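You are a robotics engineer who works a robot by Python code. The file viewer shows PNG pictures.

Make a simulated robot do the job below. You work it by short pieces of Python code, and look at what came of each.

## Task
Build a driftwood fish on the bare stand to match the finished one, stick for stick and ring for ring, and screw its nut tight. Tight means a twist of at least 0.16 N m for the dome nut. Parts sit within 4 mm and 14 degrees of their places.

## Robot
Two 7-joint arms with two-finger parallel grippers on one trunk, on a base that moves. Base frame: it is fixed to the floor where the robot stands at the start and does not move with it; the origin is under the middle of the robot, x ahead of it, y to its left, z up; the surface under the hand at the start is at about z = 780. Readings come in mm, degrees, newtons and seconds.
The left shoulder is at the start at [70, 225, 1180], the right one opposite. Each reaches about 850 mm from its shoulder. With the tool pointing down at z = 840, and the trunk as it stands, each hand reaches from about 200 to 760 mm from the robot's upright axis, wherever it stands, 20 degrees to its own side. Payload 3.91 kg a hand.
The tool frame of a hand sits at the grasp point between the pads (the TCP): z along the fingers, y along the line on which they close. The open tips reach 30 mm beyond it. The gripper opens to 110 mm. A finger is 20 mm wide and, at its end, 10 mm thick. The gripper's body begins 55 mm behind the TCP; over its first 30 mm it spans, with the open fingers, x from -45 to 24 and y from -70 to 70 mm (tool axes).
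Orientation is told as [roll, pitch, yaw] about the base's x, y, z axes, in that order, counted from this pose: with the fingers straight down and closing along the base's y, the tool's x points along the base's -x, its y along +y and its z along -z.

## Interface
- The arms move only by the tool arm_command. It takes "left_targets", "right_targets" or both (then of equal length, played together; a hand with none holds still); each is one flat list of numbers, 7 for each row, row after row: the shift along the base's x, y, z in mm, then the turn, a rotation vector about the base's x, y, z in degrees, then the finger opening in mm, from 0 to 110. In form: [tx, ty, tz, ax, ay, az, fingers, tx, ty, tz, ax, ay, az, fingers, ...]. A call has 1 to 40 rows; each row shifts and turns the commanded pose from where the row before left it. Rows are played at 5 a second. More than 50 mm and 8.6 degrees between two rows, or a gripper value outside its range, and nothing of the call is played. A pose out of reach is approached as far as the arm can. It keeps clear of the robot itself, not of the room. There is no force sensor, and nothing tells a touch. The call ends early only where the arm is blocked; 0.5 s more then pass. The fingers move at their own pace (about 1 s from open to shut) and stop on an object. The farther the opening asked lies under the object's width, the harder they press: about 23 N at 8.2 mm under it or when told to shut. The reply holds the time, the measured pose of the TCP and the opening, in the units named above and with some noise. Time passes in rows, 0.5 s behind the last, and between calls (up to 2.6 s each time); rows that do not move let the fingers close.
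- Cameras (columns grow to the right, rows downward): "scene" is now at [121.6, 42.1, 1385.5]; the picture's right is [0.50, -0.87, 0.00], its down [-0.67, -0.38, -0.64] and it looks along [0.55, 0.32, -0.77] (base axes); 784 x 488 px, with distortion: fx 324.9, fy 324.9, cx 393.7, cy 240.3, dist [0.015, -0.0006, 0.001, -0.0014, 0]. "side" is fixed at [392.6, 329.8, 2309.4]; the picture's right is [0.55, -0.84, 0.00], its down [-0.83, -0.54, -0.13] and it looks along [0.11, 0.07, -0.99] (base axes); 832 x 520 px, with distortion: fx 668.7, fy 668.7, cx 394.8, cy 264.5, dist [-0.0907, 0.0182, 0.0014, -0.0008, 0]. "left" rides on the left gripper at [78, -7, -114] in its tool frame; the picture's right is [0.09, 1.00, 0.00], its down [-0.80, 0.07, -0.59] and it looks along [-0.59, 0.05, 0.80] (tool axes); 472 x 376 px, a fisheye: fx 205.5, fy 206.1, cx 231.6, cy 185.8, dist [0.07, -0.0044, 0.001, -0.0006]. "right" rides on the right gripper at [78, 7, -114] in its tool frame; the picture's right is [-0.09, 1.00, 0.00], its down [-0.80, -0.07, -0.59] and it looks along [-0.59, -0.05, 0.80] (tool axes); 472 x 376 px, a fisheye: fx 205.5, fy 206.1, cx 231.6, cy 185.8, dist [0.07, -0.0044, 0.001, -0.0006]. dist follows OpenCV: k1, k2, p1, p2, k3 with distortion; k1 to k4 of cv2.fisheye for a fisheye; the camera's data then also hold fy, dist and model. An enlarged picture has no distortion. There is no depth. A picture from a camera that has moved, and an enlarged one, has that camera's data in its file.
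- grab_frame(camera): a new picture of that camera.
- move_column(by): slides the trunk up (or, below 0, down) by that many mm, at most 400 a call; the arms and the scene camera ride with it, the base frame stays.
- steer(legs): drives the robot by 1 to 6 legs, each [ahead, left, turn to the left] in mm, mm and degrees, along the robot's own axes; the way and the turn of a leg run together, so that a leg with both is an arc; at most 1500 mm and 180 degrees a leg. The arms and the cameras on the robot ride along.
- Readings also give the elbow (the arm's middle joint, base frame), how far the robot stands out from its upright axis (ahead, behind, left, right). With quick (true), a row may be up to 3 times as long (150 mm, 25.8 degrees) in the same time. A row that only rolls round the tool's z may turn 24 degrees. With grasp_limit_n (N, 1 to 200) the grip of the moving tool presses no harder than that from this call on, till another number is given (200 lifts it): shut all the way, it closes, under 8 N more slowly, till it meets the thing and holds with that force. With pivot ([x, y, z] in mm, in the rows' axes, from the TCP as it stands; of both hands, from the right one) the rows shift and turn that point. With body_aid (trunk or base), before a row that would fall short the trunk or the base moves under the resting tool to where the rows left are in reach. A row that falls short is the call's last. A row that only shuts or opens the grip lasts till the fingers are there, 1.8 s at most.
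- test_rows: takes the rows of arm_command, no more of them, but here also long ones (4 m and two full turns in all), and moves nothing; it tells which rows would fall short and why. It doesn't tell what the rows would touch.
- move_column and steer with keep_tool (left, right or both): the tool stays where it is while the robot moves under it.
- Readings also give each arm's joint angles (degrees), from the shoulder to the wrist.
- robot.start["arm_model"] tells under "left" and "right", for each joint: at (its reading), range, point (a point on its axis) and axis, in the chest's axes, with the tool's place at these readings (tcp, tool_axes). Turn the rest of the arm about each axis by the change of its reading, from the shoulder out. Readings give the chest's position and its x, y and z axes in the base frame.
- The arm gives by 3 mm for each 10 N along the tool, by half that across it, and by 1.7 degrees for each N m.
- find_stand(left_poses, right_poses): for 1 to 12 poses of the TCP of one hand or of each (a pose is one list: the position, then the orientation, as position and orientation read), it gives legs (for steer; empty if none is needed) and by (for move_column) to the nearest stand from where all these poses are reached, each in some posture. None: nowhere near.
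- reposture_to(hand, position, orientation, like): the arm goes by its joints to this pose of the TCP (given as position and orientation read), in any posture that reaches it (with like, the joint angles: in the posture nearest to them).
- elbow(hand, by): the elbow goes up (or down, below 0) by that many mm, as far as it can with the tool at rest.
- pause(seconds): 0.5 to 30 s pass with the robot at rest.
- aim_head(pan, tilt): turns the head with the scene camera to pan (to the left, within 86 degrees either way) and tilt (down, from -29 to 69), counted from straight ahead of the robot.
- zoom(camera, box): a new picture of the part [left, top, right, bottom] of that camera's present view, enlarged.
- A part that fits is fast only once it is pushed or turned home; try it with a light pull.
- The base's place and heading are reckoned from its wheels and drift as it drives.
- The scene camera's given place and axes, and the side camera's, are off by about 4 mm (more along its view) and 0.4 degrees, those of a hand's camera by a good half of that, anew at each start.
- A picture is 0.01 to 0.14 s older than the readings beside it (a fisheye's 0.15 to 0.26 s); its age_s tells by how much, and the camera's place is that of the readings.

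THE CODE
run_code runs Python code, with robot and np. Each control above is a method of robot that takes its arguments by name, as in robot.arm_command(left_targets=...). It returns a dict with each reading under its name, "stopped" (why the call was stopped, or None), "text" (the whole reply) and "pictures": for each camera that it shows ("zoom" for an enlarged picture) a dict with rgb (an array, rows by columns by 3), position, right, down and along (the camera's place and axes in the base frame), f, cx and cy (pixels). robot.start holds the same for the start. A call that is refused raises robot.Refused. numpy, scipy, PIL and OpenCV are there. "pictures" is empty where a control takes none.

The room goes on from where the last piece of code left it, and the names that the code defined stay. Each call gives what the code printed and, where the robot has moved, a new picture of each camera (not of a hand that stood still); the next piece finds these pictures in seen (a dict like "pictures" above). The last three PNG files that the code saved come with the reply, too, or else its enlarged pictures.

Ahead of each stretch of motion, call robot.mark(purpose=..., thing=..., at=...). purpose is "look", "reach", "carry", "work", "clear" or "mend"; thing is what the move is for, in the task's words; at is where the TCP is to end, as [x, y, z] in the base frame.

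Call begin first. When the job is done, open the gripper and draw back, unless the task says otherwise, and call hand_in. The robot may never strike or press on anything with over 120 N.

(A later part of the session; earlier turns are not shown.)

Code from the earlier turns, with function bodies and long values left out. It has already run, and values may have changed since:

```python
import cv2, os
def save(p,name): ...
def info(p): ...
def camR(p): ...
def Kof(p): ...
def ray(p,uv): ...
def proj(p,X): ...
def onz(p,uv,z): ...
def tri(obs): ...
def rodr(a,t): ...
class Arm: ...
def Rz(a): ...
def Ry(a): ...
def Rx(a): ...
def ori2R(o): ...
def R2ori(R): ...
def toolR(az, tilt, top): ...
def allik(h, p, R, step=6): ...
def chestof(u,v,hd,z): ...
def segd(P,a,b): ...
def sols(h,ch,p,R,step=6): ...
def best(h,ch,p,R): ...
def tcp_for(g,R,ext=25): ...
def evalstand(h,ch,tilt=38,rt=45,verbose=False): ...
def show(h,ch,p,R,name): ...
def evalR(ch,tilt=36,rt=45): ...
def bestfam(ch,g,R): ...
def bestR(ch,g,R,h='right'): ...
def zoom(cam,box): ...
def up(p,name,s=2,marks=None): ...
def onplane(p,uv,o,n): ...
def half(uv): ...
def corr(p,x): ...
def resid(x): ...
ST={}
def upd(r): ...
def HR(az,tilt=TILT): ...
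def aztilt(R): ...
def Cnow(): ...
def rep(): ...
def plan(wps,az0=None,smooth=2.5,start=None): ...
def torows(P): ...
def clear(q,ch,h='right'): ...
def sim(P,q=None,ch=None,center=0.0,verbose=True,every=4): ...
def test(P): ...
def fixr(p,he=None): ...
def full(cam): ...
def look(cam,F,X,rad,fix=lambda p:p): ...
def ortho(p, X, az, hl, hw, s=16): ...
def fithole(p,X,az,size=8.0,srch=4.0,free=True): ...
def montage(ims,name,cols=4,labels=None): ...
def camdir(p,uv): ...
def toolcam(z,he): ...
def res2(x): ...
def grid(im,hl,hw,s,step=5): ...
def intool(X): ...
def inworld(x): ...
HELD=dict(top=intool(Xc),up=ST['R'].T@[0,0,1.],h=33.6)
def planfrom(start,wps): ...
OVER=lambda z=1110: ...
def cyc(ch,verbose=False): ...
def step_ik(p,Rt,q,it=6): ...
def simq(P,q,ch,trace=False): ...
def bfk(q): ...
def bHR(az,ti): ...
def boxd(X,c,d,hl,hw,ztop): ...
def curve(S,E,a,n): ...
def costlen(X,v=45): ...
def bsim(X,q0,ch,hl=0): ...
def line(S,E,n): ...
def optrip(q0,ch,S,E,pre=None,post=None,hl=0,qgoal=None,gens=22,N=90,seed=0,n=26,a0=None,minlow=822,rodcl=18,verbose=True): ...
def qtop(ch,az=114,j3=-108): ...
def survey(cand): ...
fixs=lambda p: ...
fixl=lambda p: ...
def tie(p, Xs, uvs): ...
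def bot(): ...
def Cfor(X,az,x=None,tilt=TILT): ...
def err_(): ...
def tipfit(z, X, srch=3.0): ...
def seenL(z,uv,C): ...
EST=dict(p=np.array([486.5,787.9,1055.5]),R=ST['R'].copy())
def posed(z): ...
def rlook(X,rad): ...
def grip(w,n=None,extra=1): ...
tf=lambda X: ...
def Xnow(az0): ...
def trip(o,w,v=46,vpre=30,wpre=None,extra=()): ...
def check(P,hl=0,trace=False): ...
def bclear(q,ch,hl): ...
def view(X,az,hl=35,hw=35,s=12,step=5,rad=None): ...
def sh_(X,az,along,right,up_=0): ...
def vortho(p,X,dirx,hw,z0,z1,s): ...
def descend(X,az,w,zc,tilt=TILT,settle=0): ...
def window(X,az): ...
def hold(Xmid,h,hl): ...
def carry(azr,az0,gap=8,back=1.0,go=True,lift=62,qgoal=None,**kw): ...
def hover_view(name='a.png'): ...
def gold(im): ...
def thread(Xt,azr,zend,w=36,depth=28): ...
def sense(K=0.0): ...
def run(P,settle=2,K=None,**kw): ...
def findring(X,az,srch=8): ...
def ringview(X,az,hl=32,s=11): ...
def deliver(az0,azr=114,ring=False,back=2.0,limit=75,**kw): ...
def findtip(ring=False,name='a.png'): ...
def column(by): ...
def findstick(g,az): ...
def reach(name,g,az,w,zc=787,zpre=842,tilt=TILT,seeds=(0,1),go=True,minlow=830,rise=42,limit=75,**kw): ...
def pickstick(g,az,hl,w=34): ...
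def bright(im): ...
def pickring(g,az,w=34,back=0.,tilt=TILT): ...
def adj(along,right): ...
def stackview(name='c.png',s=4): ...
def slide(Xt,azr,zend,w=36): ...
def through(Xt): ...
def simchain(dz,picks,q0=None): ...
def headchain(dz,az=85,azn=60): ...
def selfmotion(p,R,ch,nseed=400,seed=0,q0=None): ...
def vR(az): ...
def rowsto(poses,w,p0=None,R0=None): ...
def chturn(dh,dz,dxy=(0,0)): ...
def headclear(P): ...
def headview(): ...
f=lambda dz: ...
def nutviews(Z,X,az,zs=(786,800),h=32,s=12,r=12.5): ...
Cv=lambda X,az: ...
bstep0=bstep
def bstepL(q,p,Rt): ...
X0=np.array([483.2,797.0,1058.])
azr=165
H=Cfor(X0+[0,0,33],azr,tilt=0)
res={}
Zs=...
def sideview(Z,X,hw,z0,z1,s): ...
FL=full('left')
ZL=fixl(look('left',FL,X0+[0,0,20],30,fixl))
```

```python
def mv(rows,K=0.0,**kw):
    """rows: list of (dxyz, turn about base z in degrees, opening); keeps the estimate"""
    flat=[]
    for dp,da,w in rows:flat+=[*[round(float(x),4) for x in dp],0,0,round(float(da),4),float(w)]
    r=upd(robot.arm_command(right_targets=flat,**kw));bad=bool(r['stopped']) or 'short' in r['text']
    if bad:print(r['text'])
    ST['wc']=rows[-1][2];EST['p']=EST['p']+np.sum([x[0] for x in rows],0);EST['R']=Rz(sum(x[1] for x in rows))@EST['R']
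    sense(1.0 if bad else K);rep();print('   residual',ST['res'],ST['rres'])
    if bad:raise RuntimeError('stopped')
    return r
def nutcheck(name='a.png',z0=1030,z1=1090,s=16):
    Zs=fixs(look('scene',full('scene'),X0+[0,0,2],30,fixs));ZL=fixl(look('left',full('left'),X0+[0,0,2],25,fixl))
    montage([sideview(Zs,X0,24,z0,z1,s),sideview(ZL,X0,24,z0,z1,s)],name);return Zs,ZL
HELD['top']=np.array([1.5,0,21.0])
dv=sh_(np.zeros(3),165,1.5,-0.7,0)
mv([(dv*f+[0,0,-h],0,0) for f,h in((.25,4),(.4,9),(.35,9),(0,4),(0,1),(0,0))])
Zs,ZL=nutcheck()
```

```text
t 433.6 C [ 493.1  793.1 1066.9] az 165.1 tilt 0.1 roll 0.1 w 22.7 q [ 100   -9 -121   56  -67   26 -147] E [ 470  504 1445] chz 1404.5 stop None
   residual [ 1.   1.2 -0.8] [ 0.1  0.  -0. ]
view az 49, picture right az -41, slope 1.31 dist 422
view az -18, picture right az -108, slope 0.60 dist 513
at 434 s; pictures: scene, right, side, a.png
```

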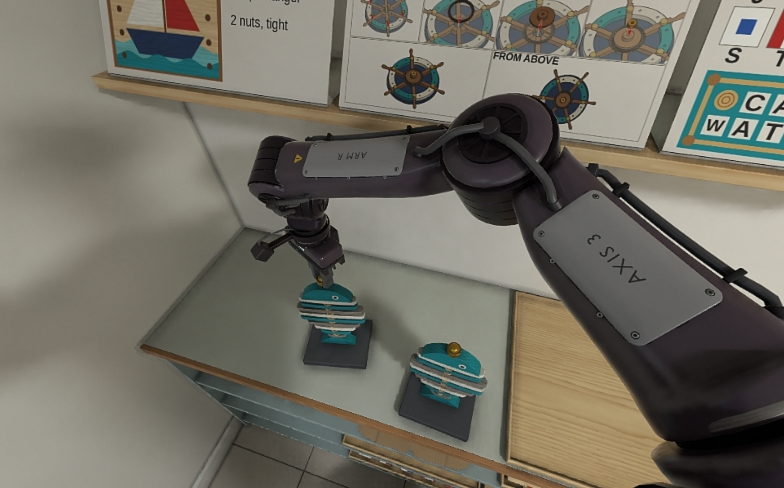

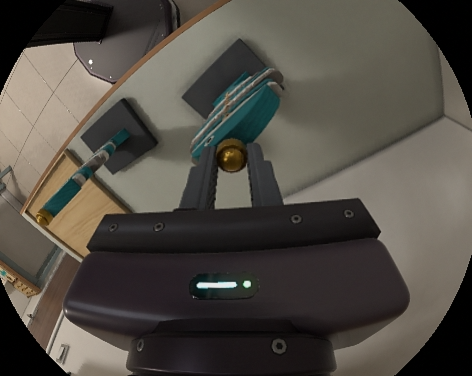

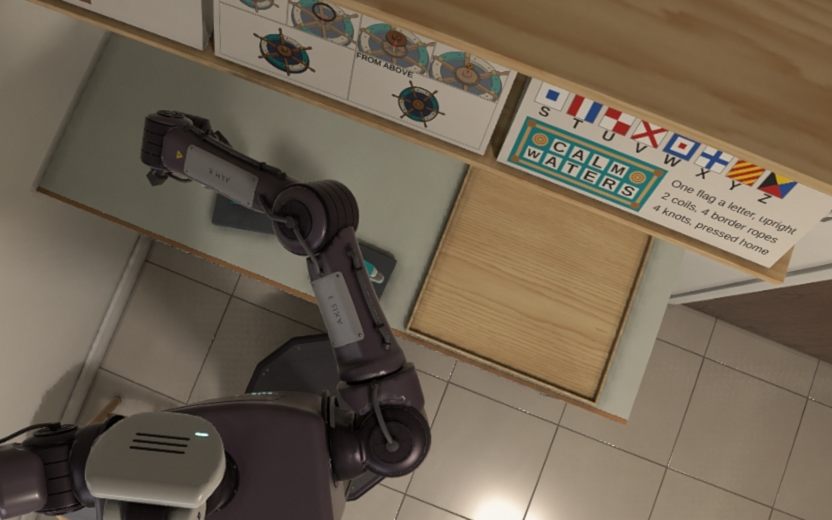

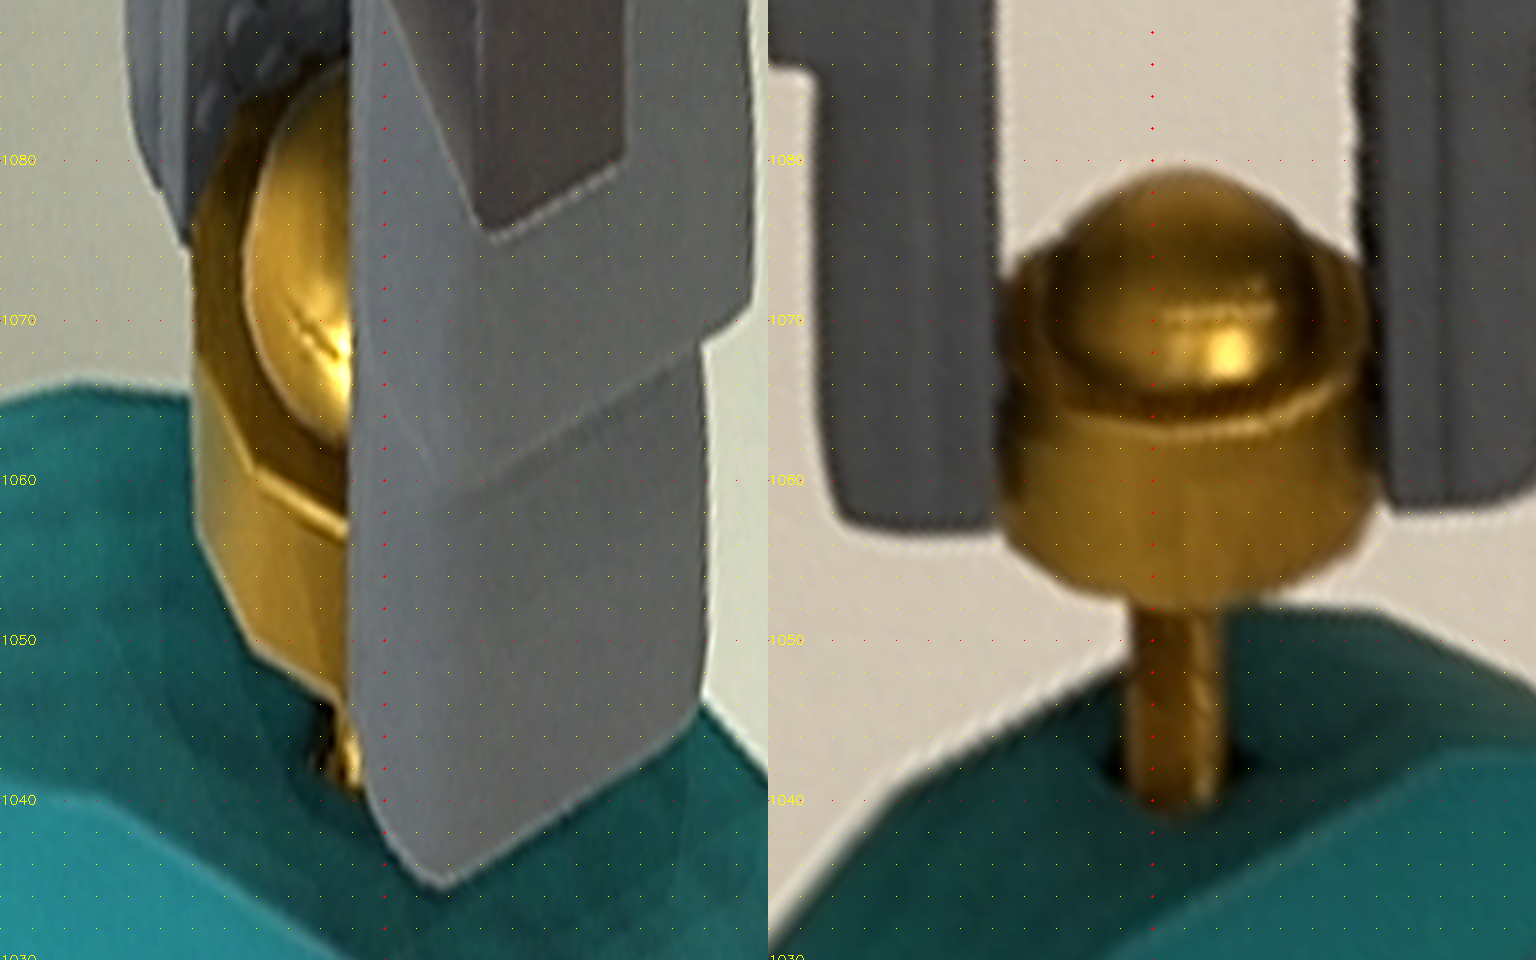

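```python
dv=sh_(np.zeros(3),165,0,0.7,0)
mv([(dv*f+[0,0,-h],0,0) for f,h in((.7,1.2),(.3,2),(0,2),(0,1.3),(0,0))])
Zs,ZL=nutcheck()
```

```text
t 434.7 C [ 493.3  793.8 1060.4] az 165.1 tilt 0.1 roll 0.1 w 22.7 q [  99  -10 -121   55  -67   26 -147] E [ 471  509 1445] chz 1404.5 stop None
   residual [-0.5  1.1  1. ] [0.1 0.  0. ]
view az 49, picture right az -41, slope 1.31 dist 422
view az -18, picture right az -108, slope 0.60 dist 513
at 435 s; pictures: scene, right, side, a.png
```

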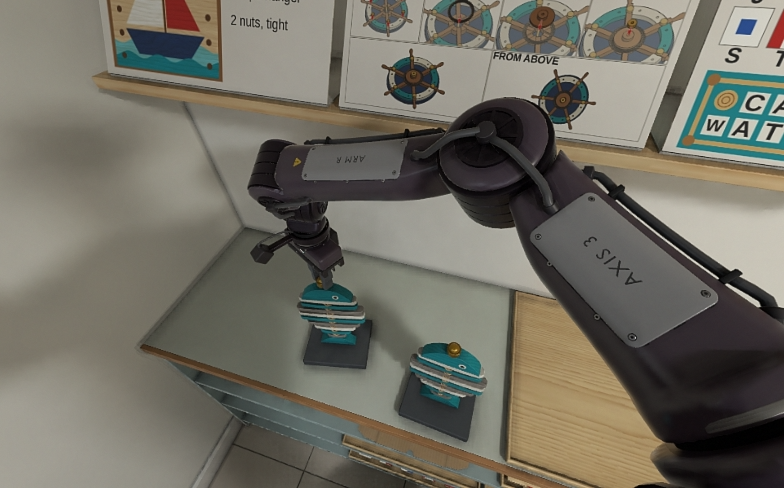

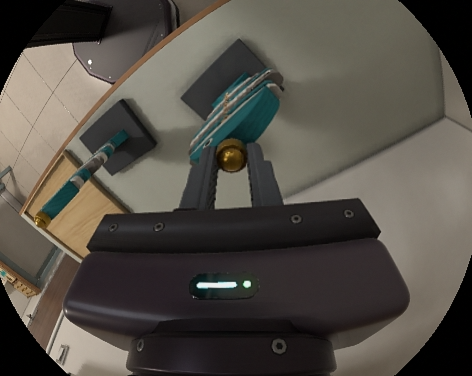

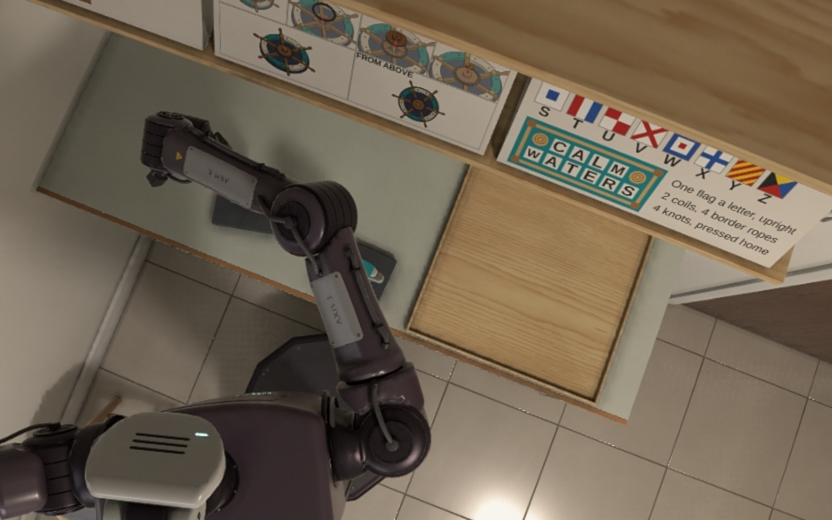

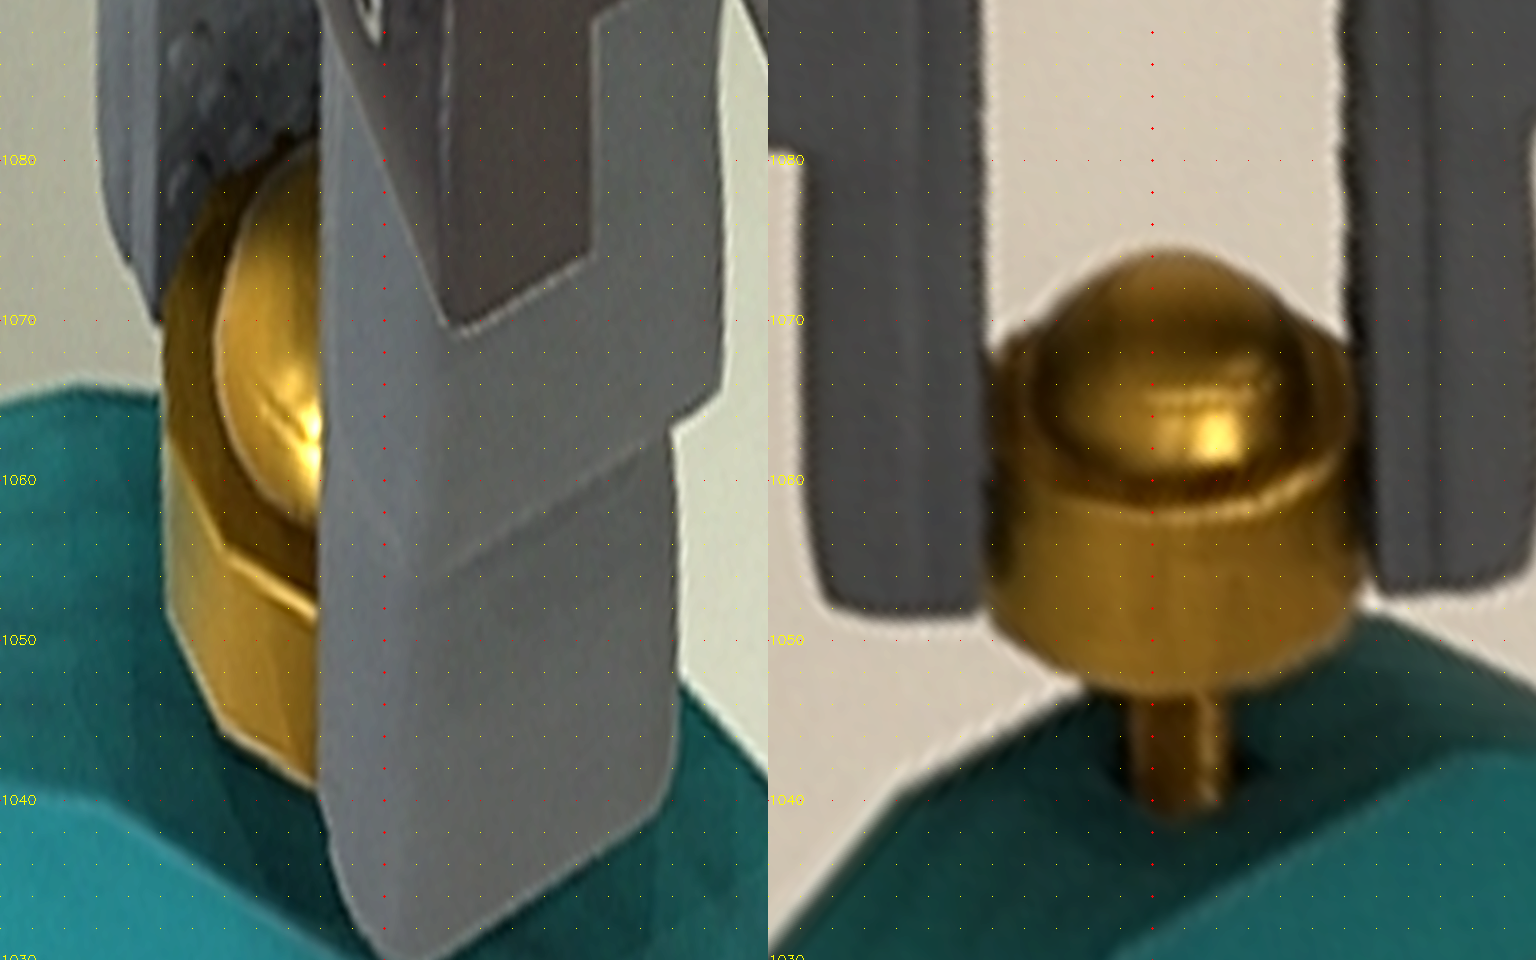

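```python
dv=sh_(np.zeros(3),165,-1.6,-0.1,0)
mv([(dv*f,0,0) for f in (.5,.5,0)])
Zs,ZL=nutcheck()
```

```text
t 435.7 C [ 494.8  793.3 1060.4] az 165.1 tilt 0.1 roll 0.1 w 22.7 q [  99  -10 -122   55  -67   26 -147] E [ 470  512 1441] chz 1404.5 stop None
   residual [-0.3  0.5 -0. ] [ 0.  0. -0.]
view az 49, picture right az -41, slope 1.31 dist 422
view az -18, picture right az -108, slope 0.60 dist 514
at 436 s; pictures: scene, side, a.png
```

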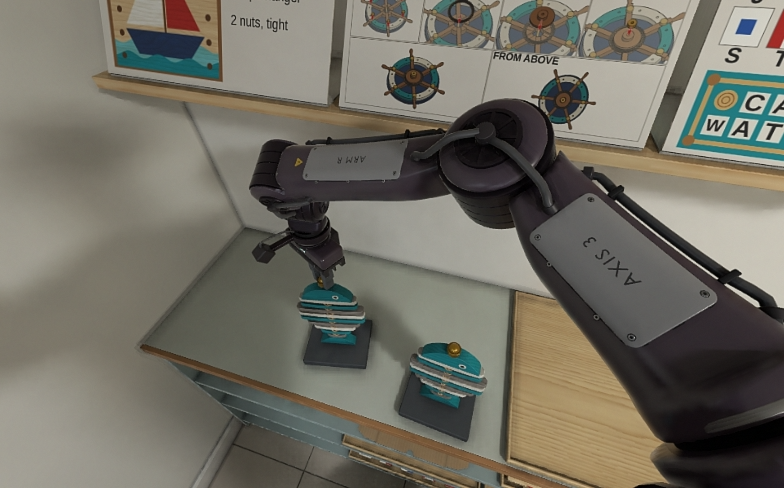

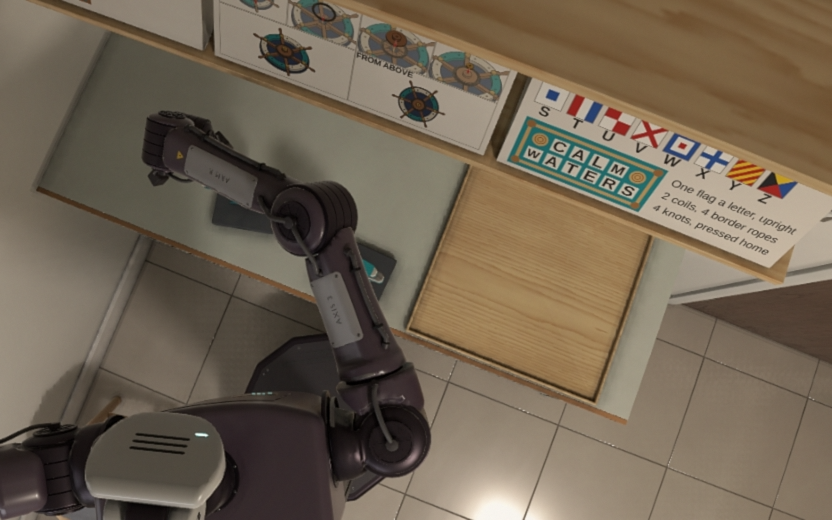

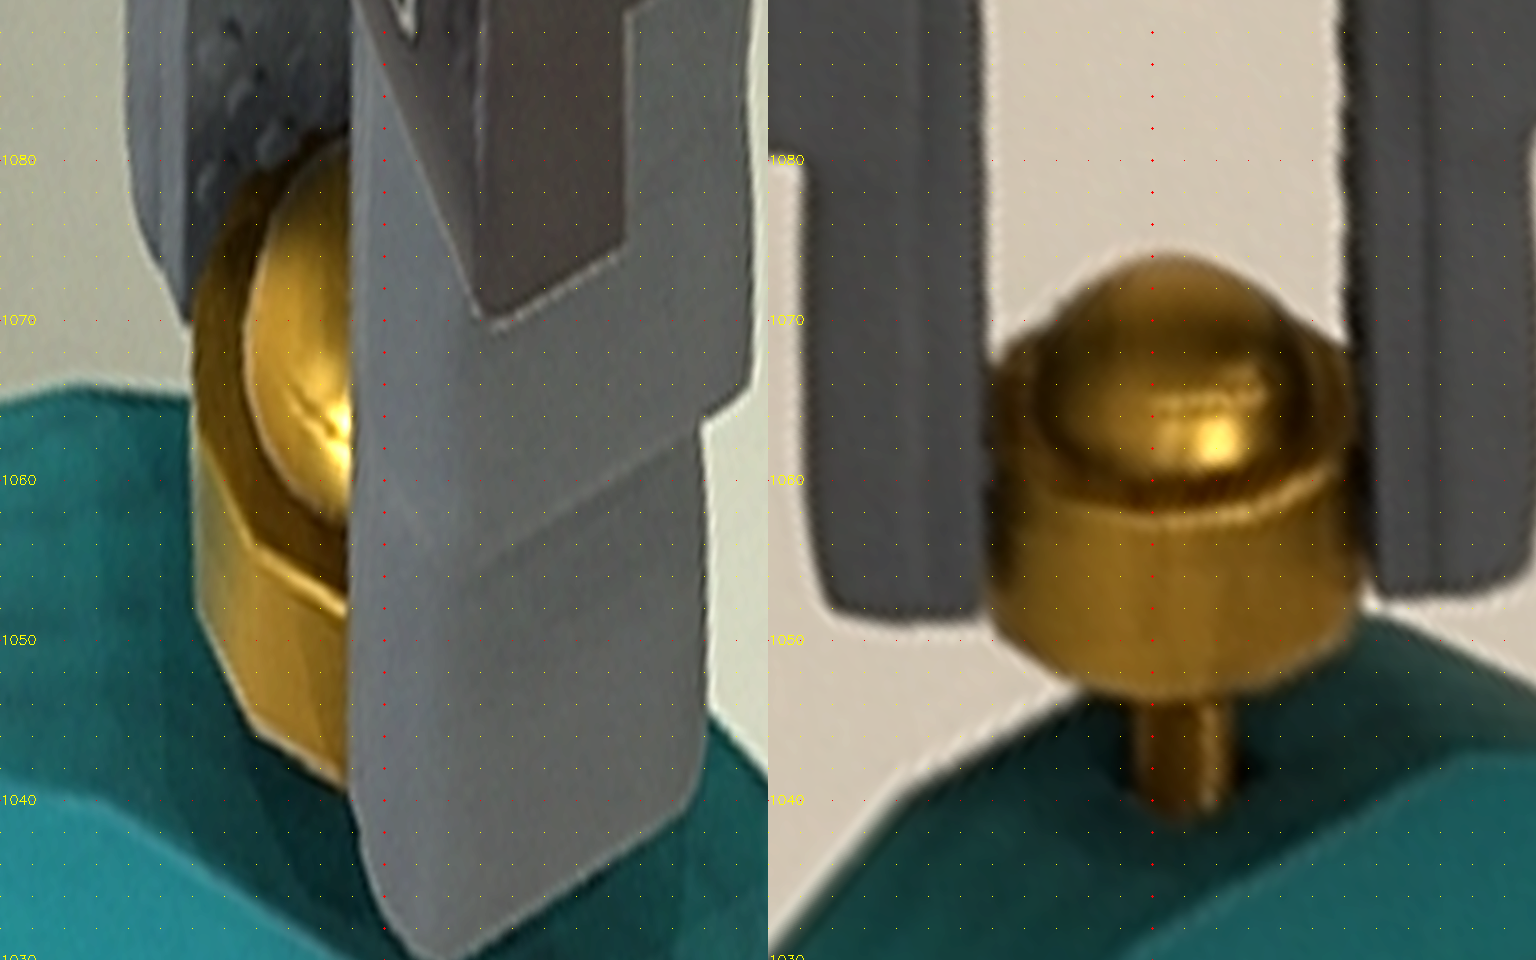

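```python
dv=sh_(np.zeros(3),165,0.25,-0.2,0)
mv([(dv*f+[0,0,-h],0,0) for f,h in ((1,1.2),(0,1.2),(0,.6),(0,0))])
Zs,ZL=nutcheck()
```

```text
t 436.6 C [ 494.5  793.2 1057.4] az 165.1 tilt 0.1 roll 0.1 w 22.7 q [  99  -10 -122   55  -66   26 -147] E [ 472  508 1437] chz 1404.5 stop None
   residual [ 0.1  0.8 -1.7] [0.1 0.  0. ]
view az 49, picture right az -41, slope 1.31 dist 422
view az -18, picture right az -108, slope 0.60 dist 513
at 437 s; pictures: scene, right, side, a.png
```

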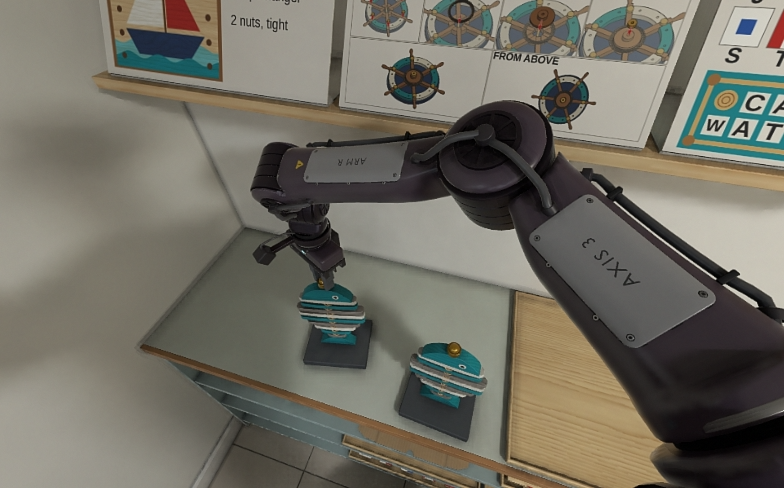

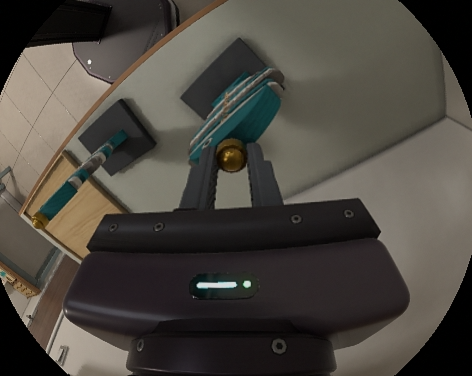

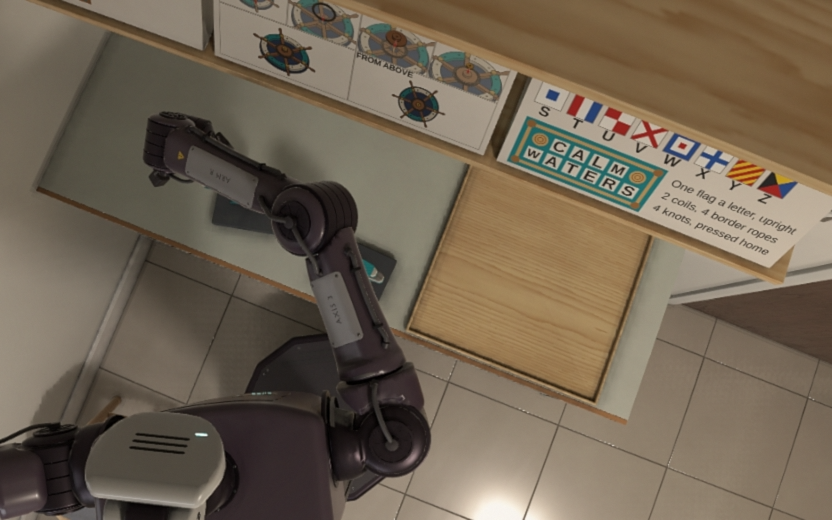

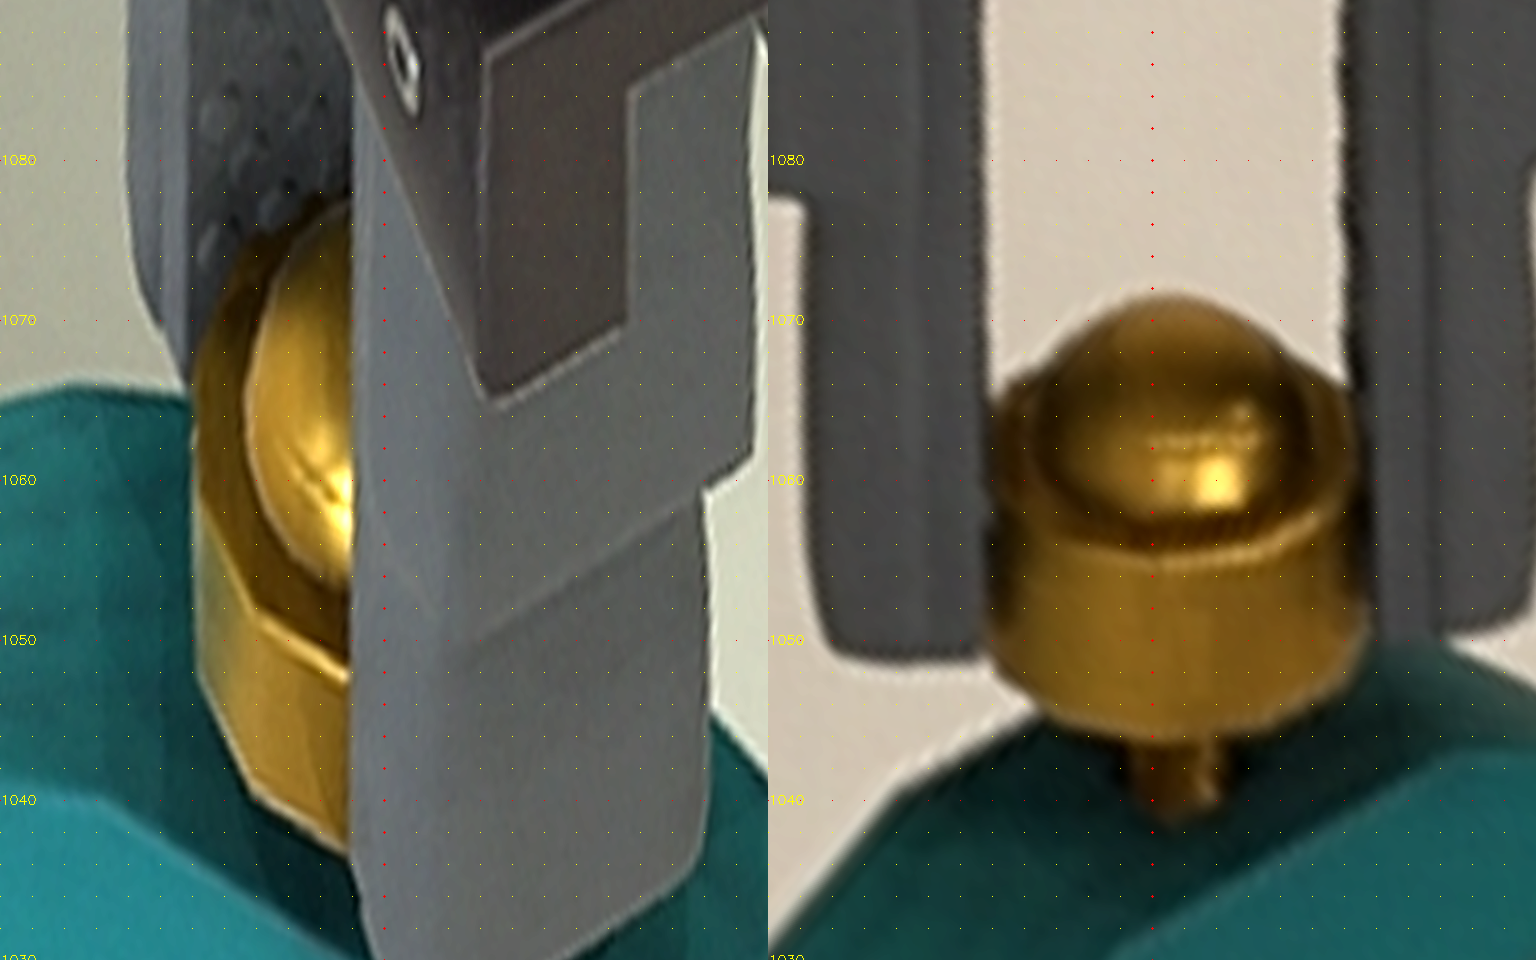

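```python
mv([(np.array([0,0,-h]),0,0) for h in (1.3,1.2,.5,0)])
Zs,ZL=nutcheck()
```

```text
t 437.4 C [ 494.5  793.2 1054.4] az 165.1 tilt 0.1 roll 0.1 w 22.7 q [  99  -10 -122   55  -66   26 -147] E [ 470  505 1439] chz 1404.5 stop None
   residual [-0.8  1.1  0.3] [0.1 0.1 0. ]
view az 49, picture right az -41, slope 1.31 dist 422
view az -18, picture right az -108, slope 0.60 dist 514
at 437 s; pictures: scene, side, a.png
```

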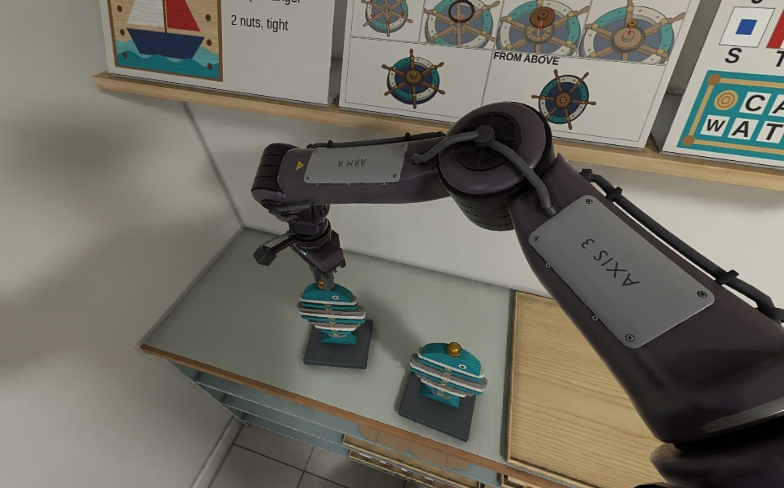

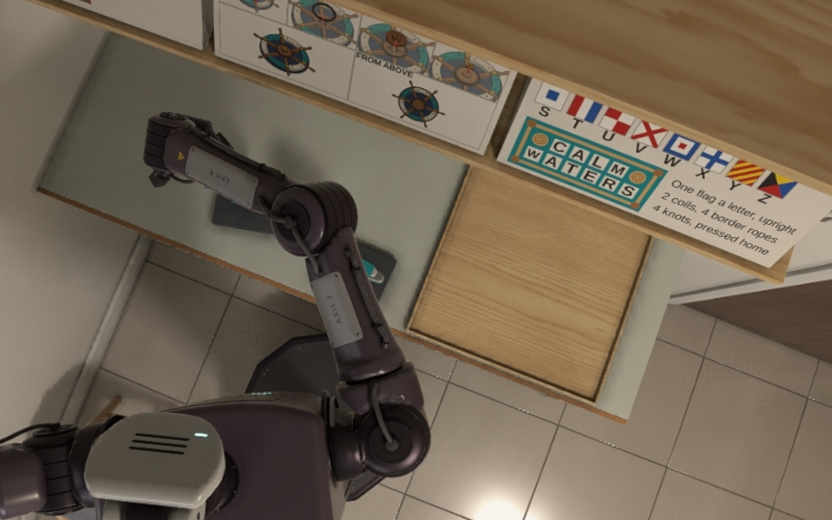

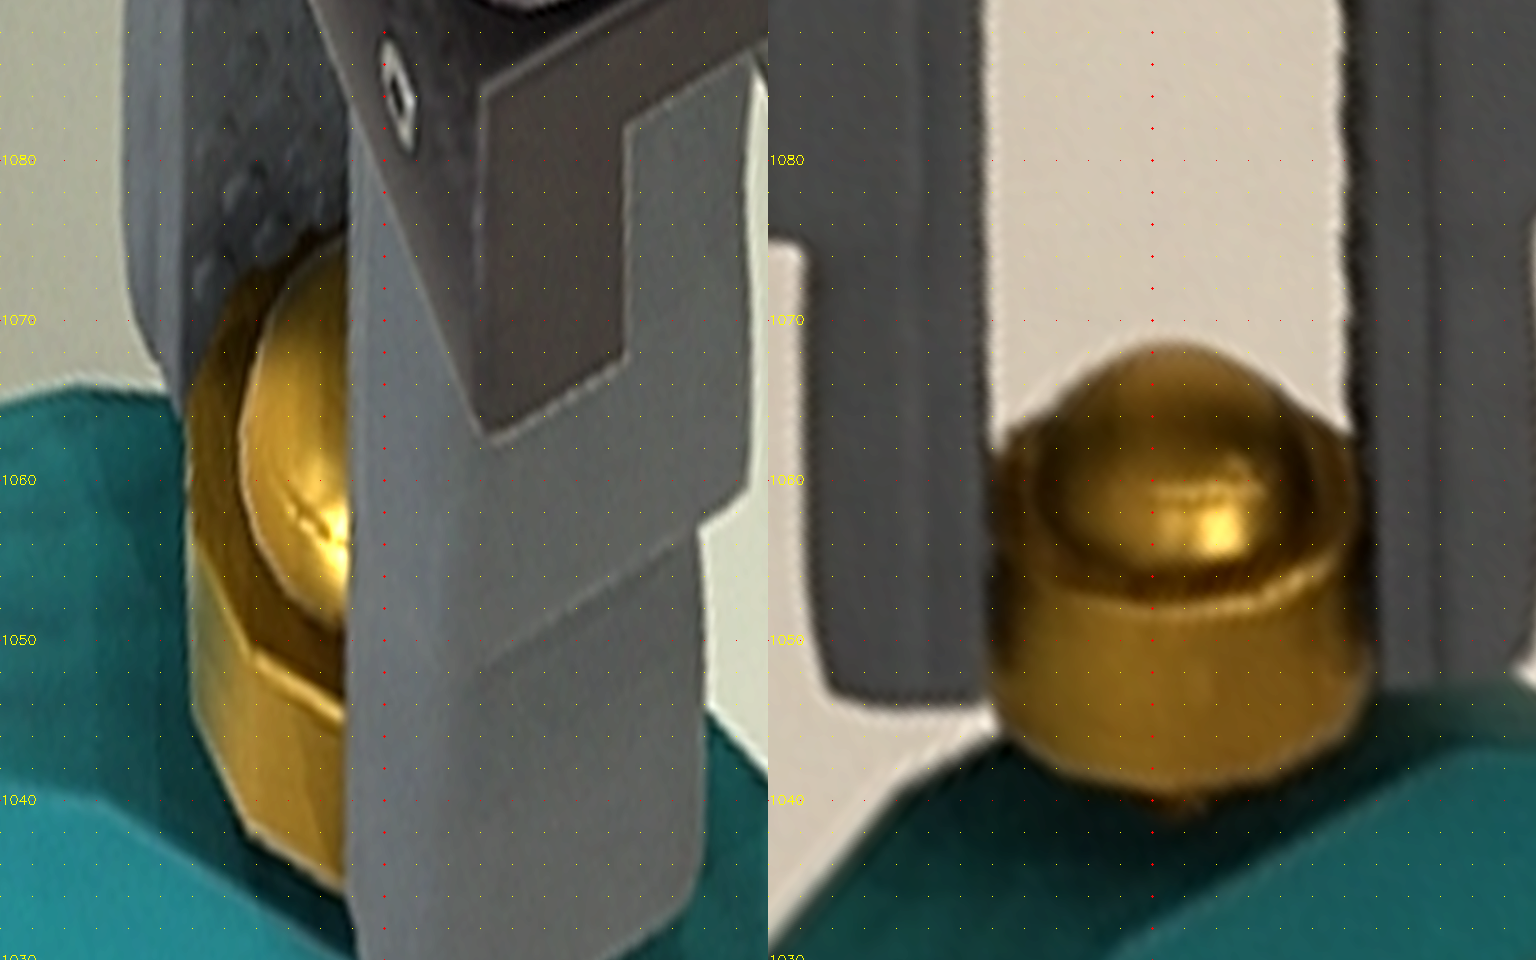

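```python
mv([(np.array([0,0,-h]),0,0) for h in (1.2,1.0,.3,0)])
Zs,ZL=nutcheck()
```

```text
t 438.3 C [ 494.5  793.2 1051.9] az 165.1 tilt 0.1 roll 0.1 w 22.7 q [  98  -10 -122   54  -66   26 -147] E [ 470  512 1438] chz 1404.1 stop None
   residual [-0.8  1.1  2.8] [ 0.1  0.1 -0. ]
view az 49, picture right az -41, slope 1.30 dist 423
view az -17, picture right az -107, slope 0.61 dist 512
at 438 s; pictures: scene, side, a.png
```

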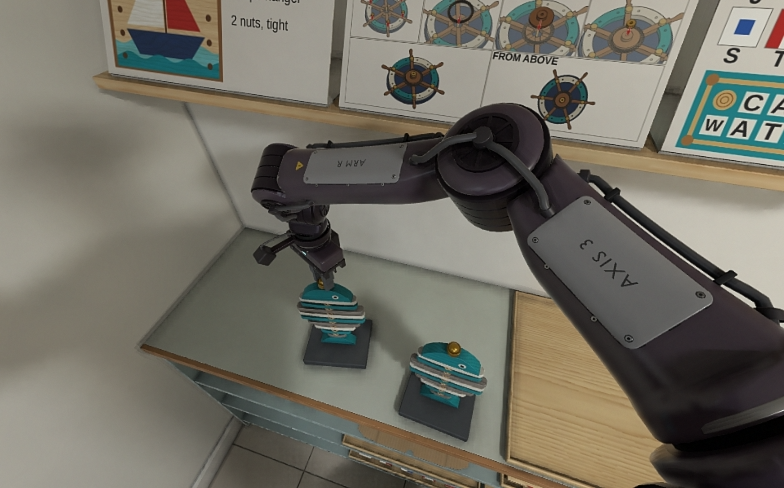

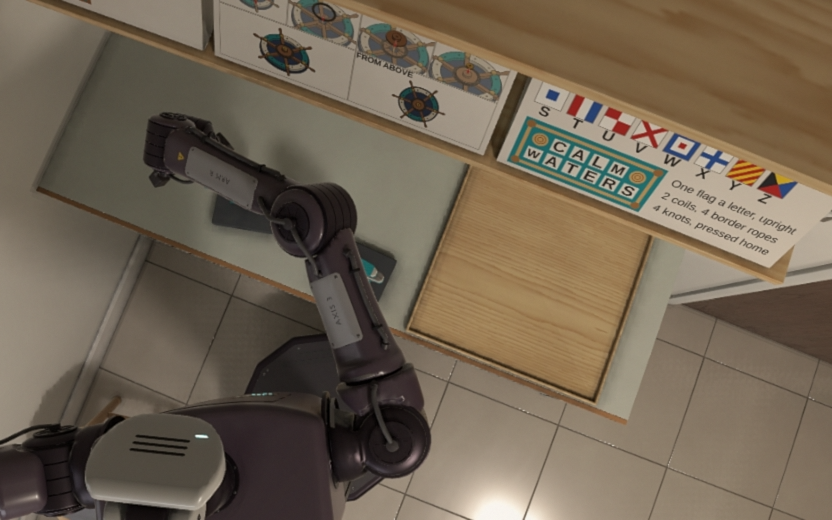

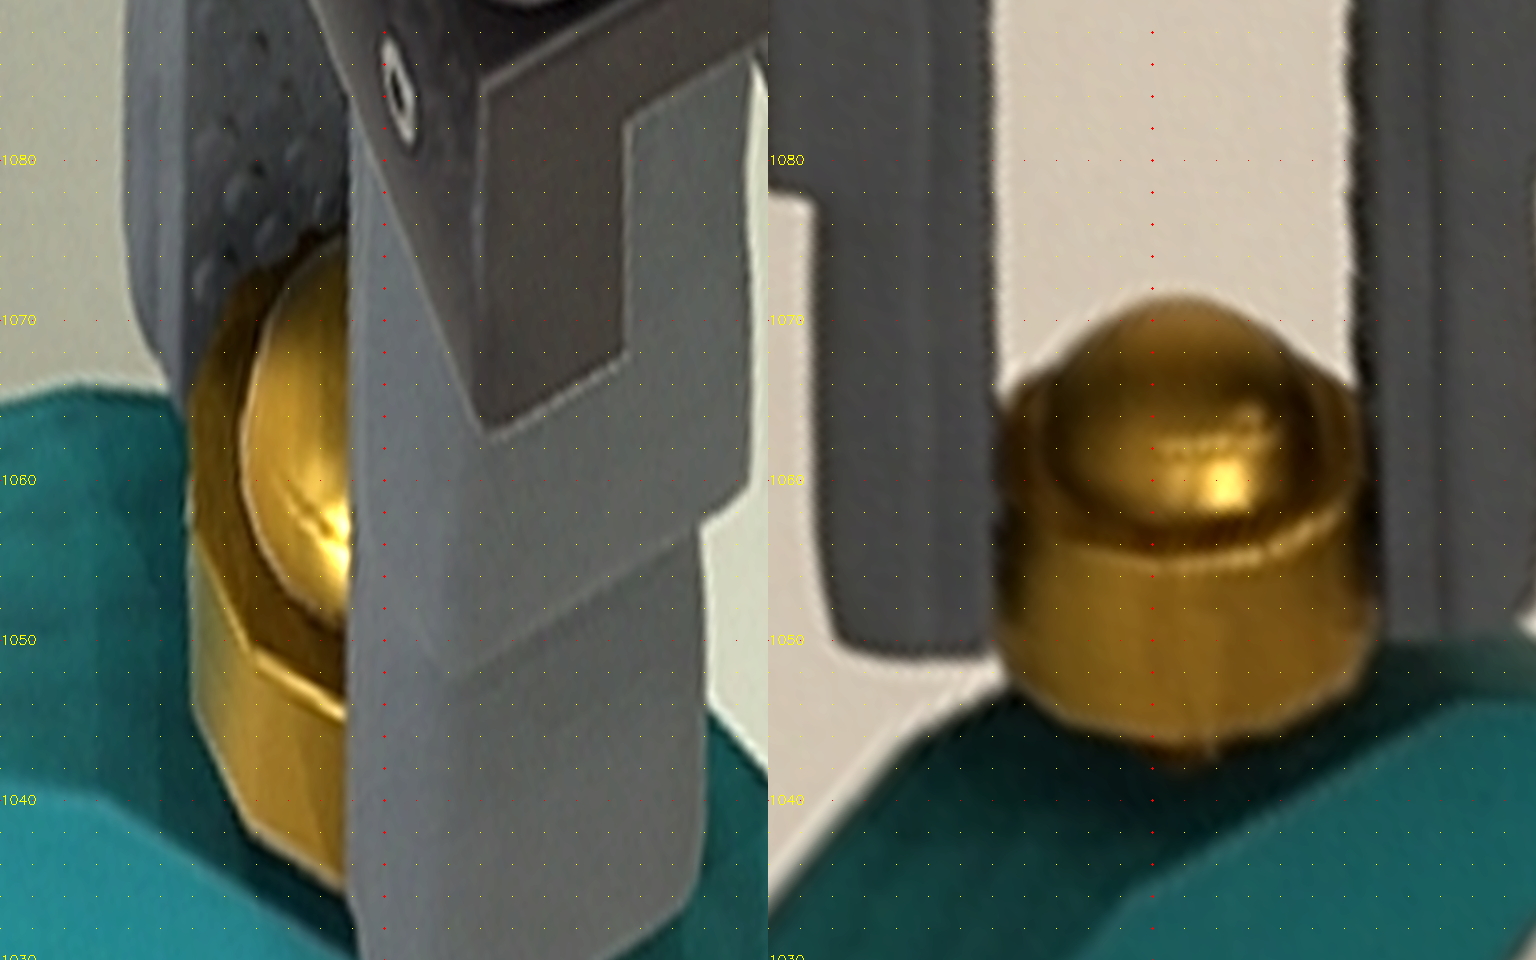

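```python
def ramp(total,vmax=22,acc=(0.4,0.8)):
    n=max(1,int(np.ceil(abs(total)/vmax-2*sum(acc))));w=np.array(list(acc)+[1]*n+list(acc)[::-1],float);return w/w.sum()*total
def turnrows(total,dz=0.,ecc=0.,w=0,vmax=22,shift=np.zeros(3)):
    a=aztilt(EST['R'])[0];rows=[]
    for da in ramp(total,vmax):
        dp=-ecc*(Rz(a+da)[:,0]-Rz(a)[:,0])+(np.array([0,0,dz])+shift)*da/total;a+=da;rows.append((dp,da,w))
    return rows
robot.mark(purpose='work',thing='screw the dome nut on',at=list(ST['p']-[0,0,3]))
try:
    mv(turnrows(-116,0,1.5,vmax=20))
except robot.Refused as e:
    print('refused',e)
Zs,ZL=nutcheck()
```

```text
t 440.6 C [ 476.   787.4 1051.9] az 49.1 tilt 0.1 roll 0.1 w 22.7 q [  94   -8 -111   51  -75   16  -38] E [ 477  510 1412] chz 1400.3 stop None
   residual [-0.7  1.4  1.7] [ 0.1 -0.  -0.2]
view az 49, picture right az -41, slope 1.30 dist 423
view az -17, picture right az -107, slope 0.60 dist 512
at 441 s; pictures: scene, right, side, a.png
```

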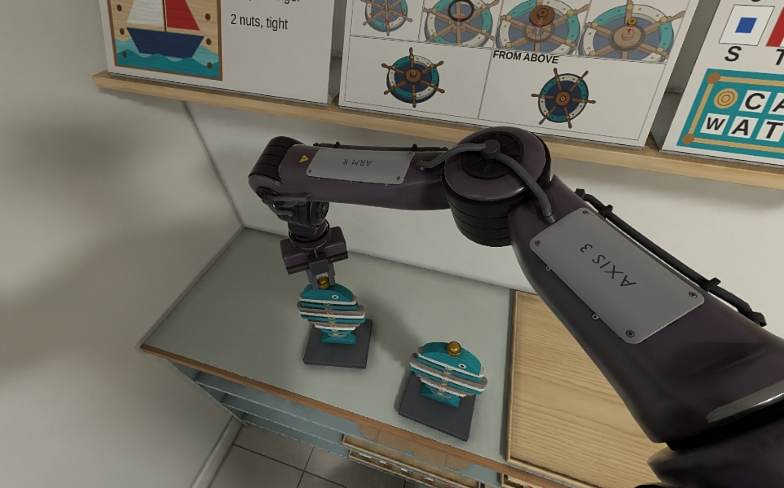

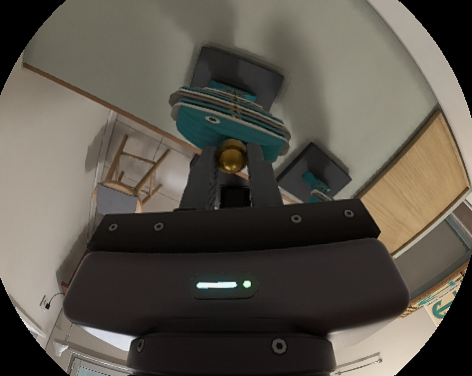

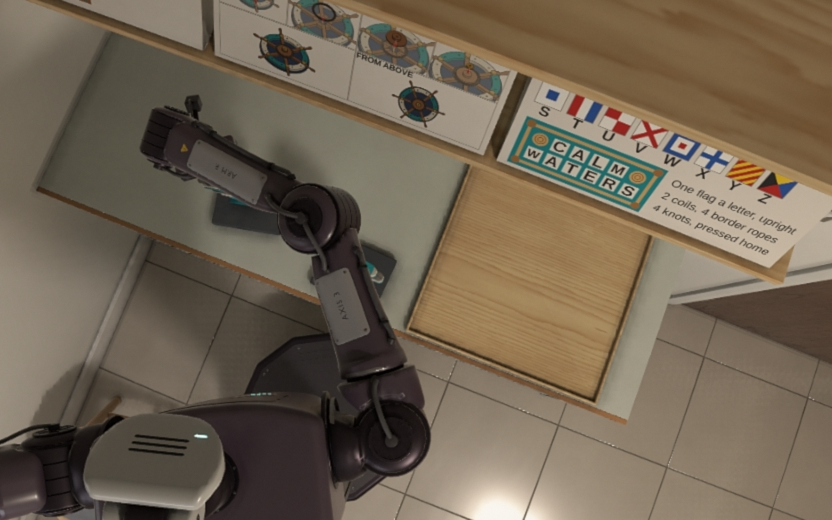

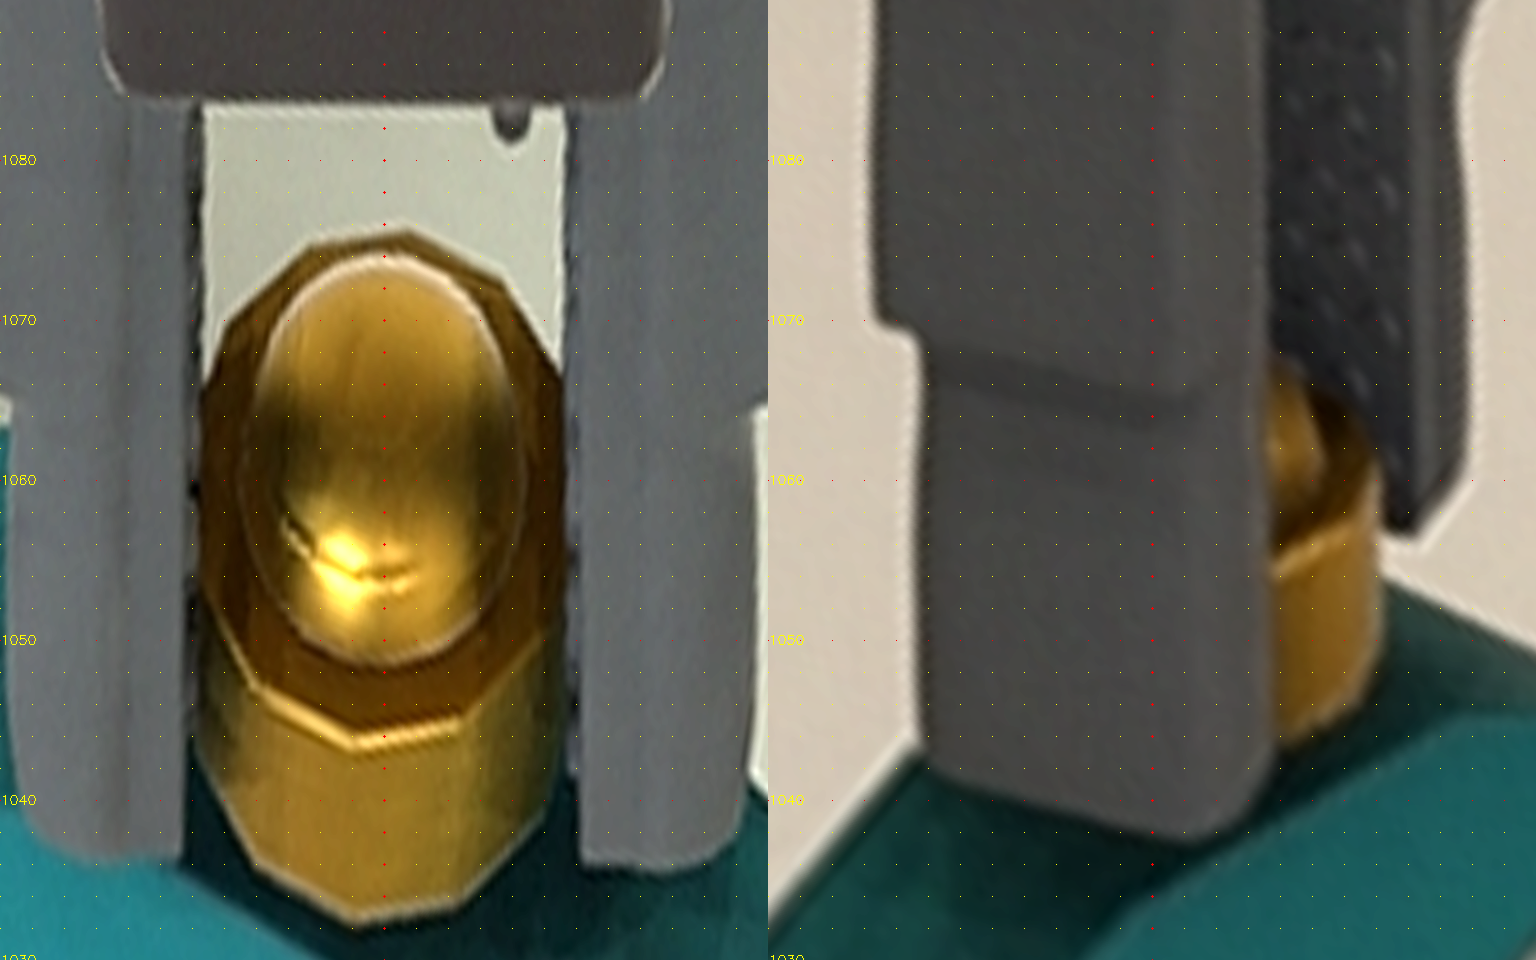

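```python
NL=[]
def nutshot(tag):
    Z=fixs(look('scene',full('scene'),X0+[0,0,-18],42,fixs));NL.append((tag,Z,dict(ST)));return Z
def nutim(Z,s=10):return sideview(Z,X0,36,995,1090,s)
nutshot('116')
mv(turnrows(-184,-0.8,1.5,vmax=22))
nutshot('300')
montage([nutim(NL[0][1]),nutim(NL[1][1])],'a.png')
```

```text
t 442.9 C [ 491.5  804.2 1051.1] az -134.9 tilt 0.1 roll 0.1 w 22.7 q [  92   -9 -110   48  -76   16  144] E [ 472  511 1406] chz 1403.5 stop None
   residual [-0.3  1.4  0.7] [ 0.   0.4 -0.2]
view az 49, picture right az -41, slope 1.30 dist 423
view az 49, picture right az -41, slope 1.30 dist 423
at 443 s; pictures: scene, right, side, a.png
```

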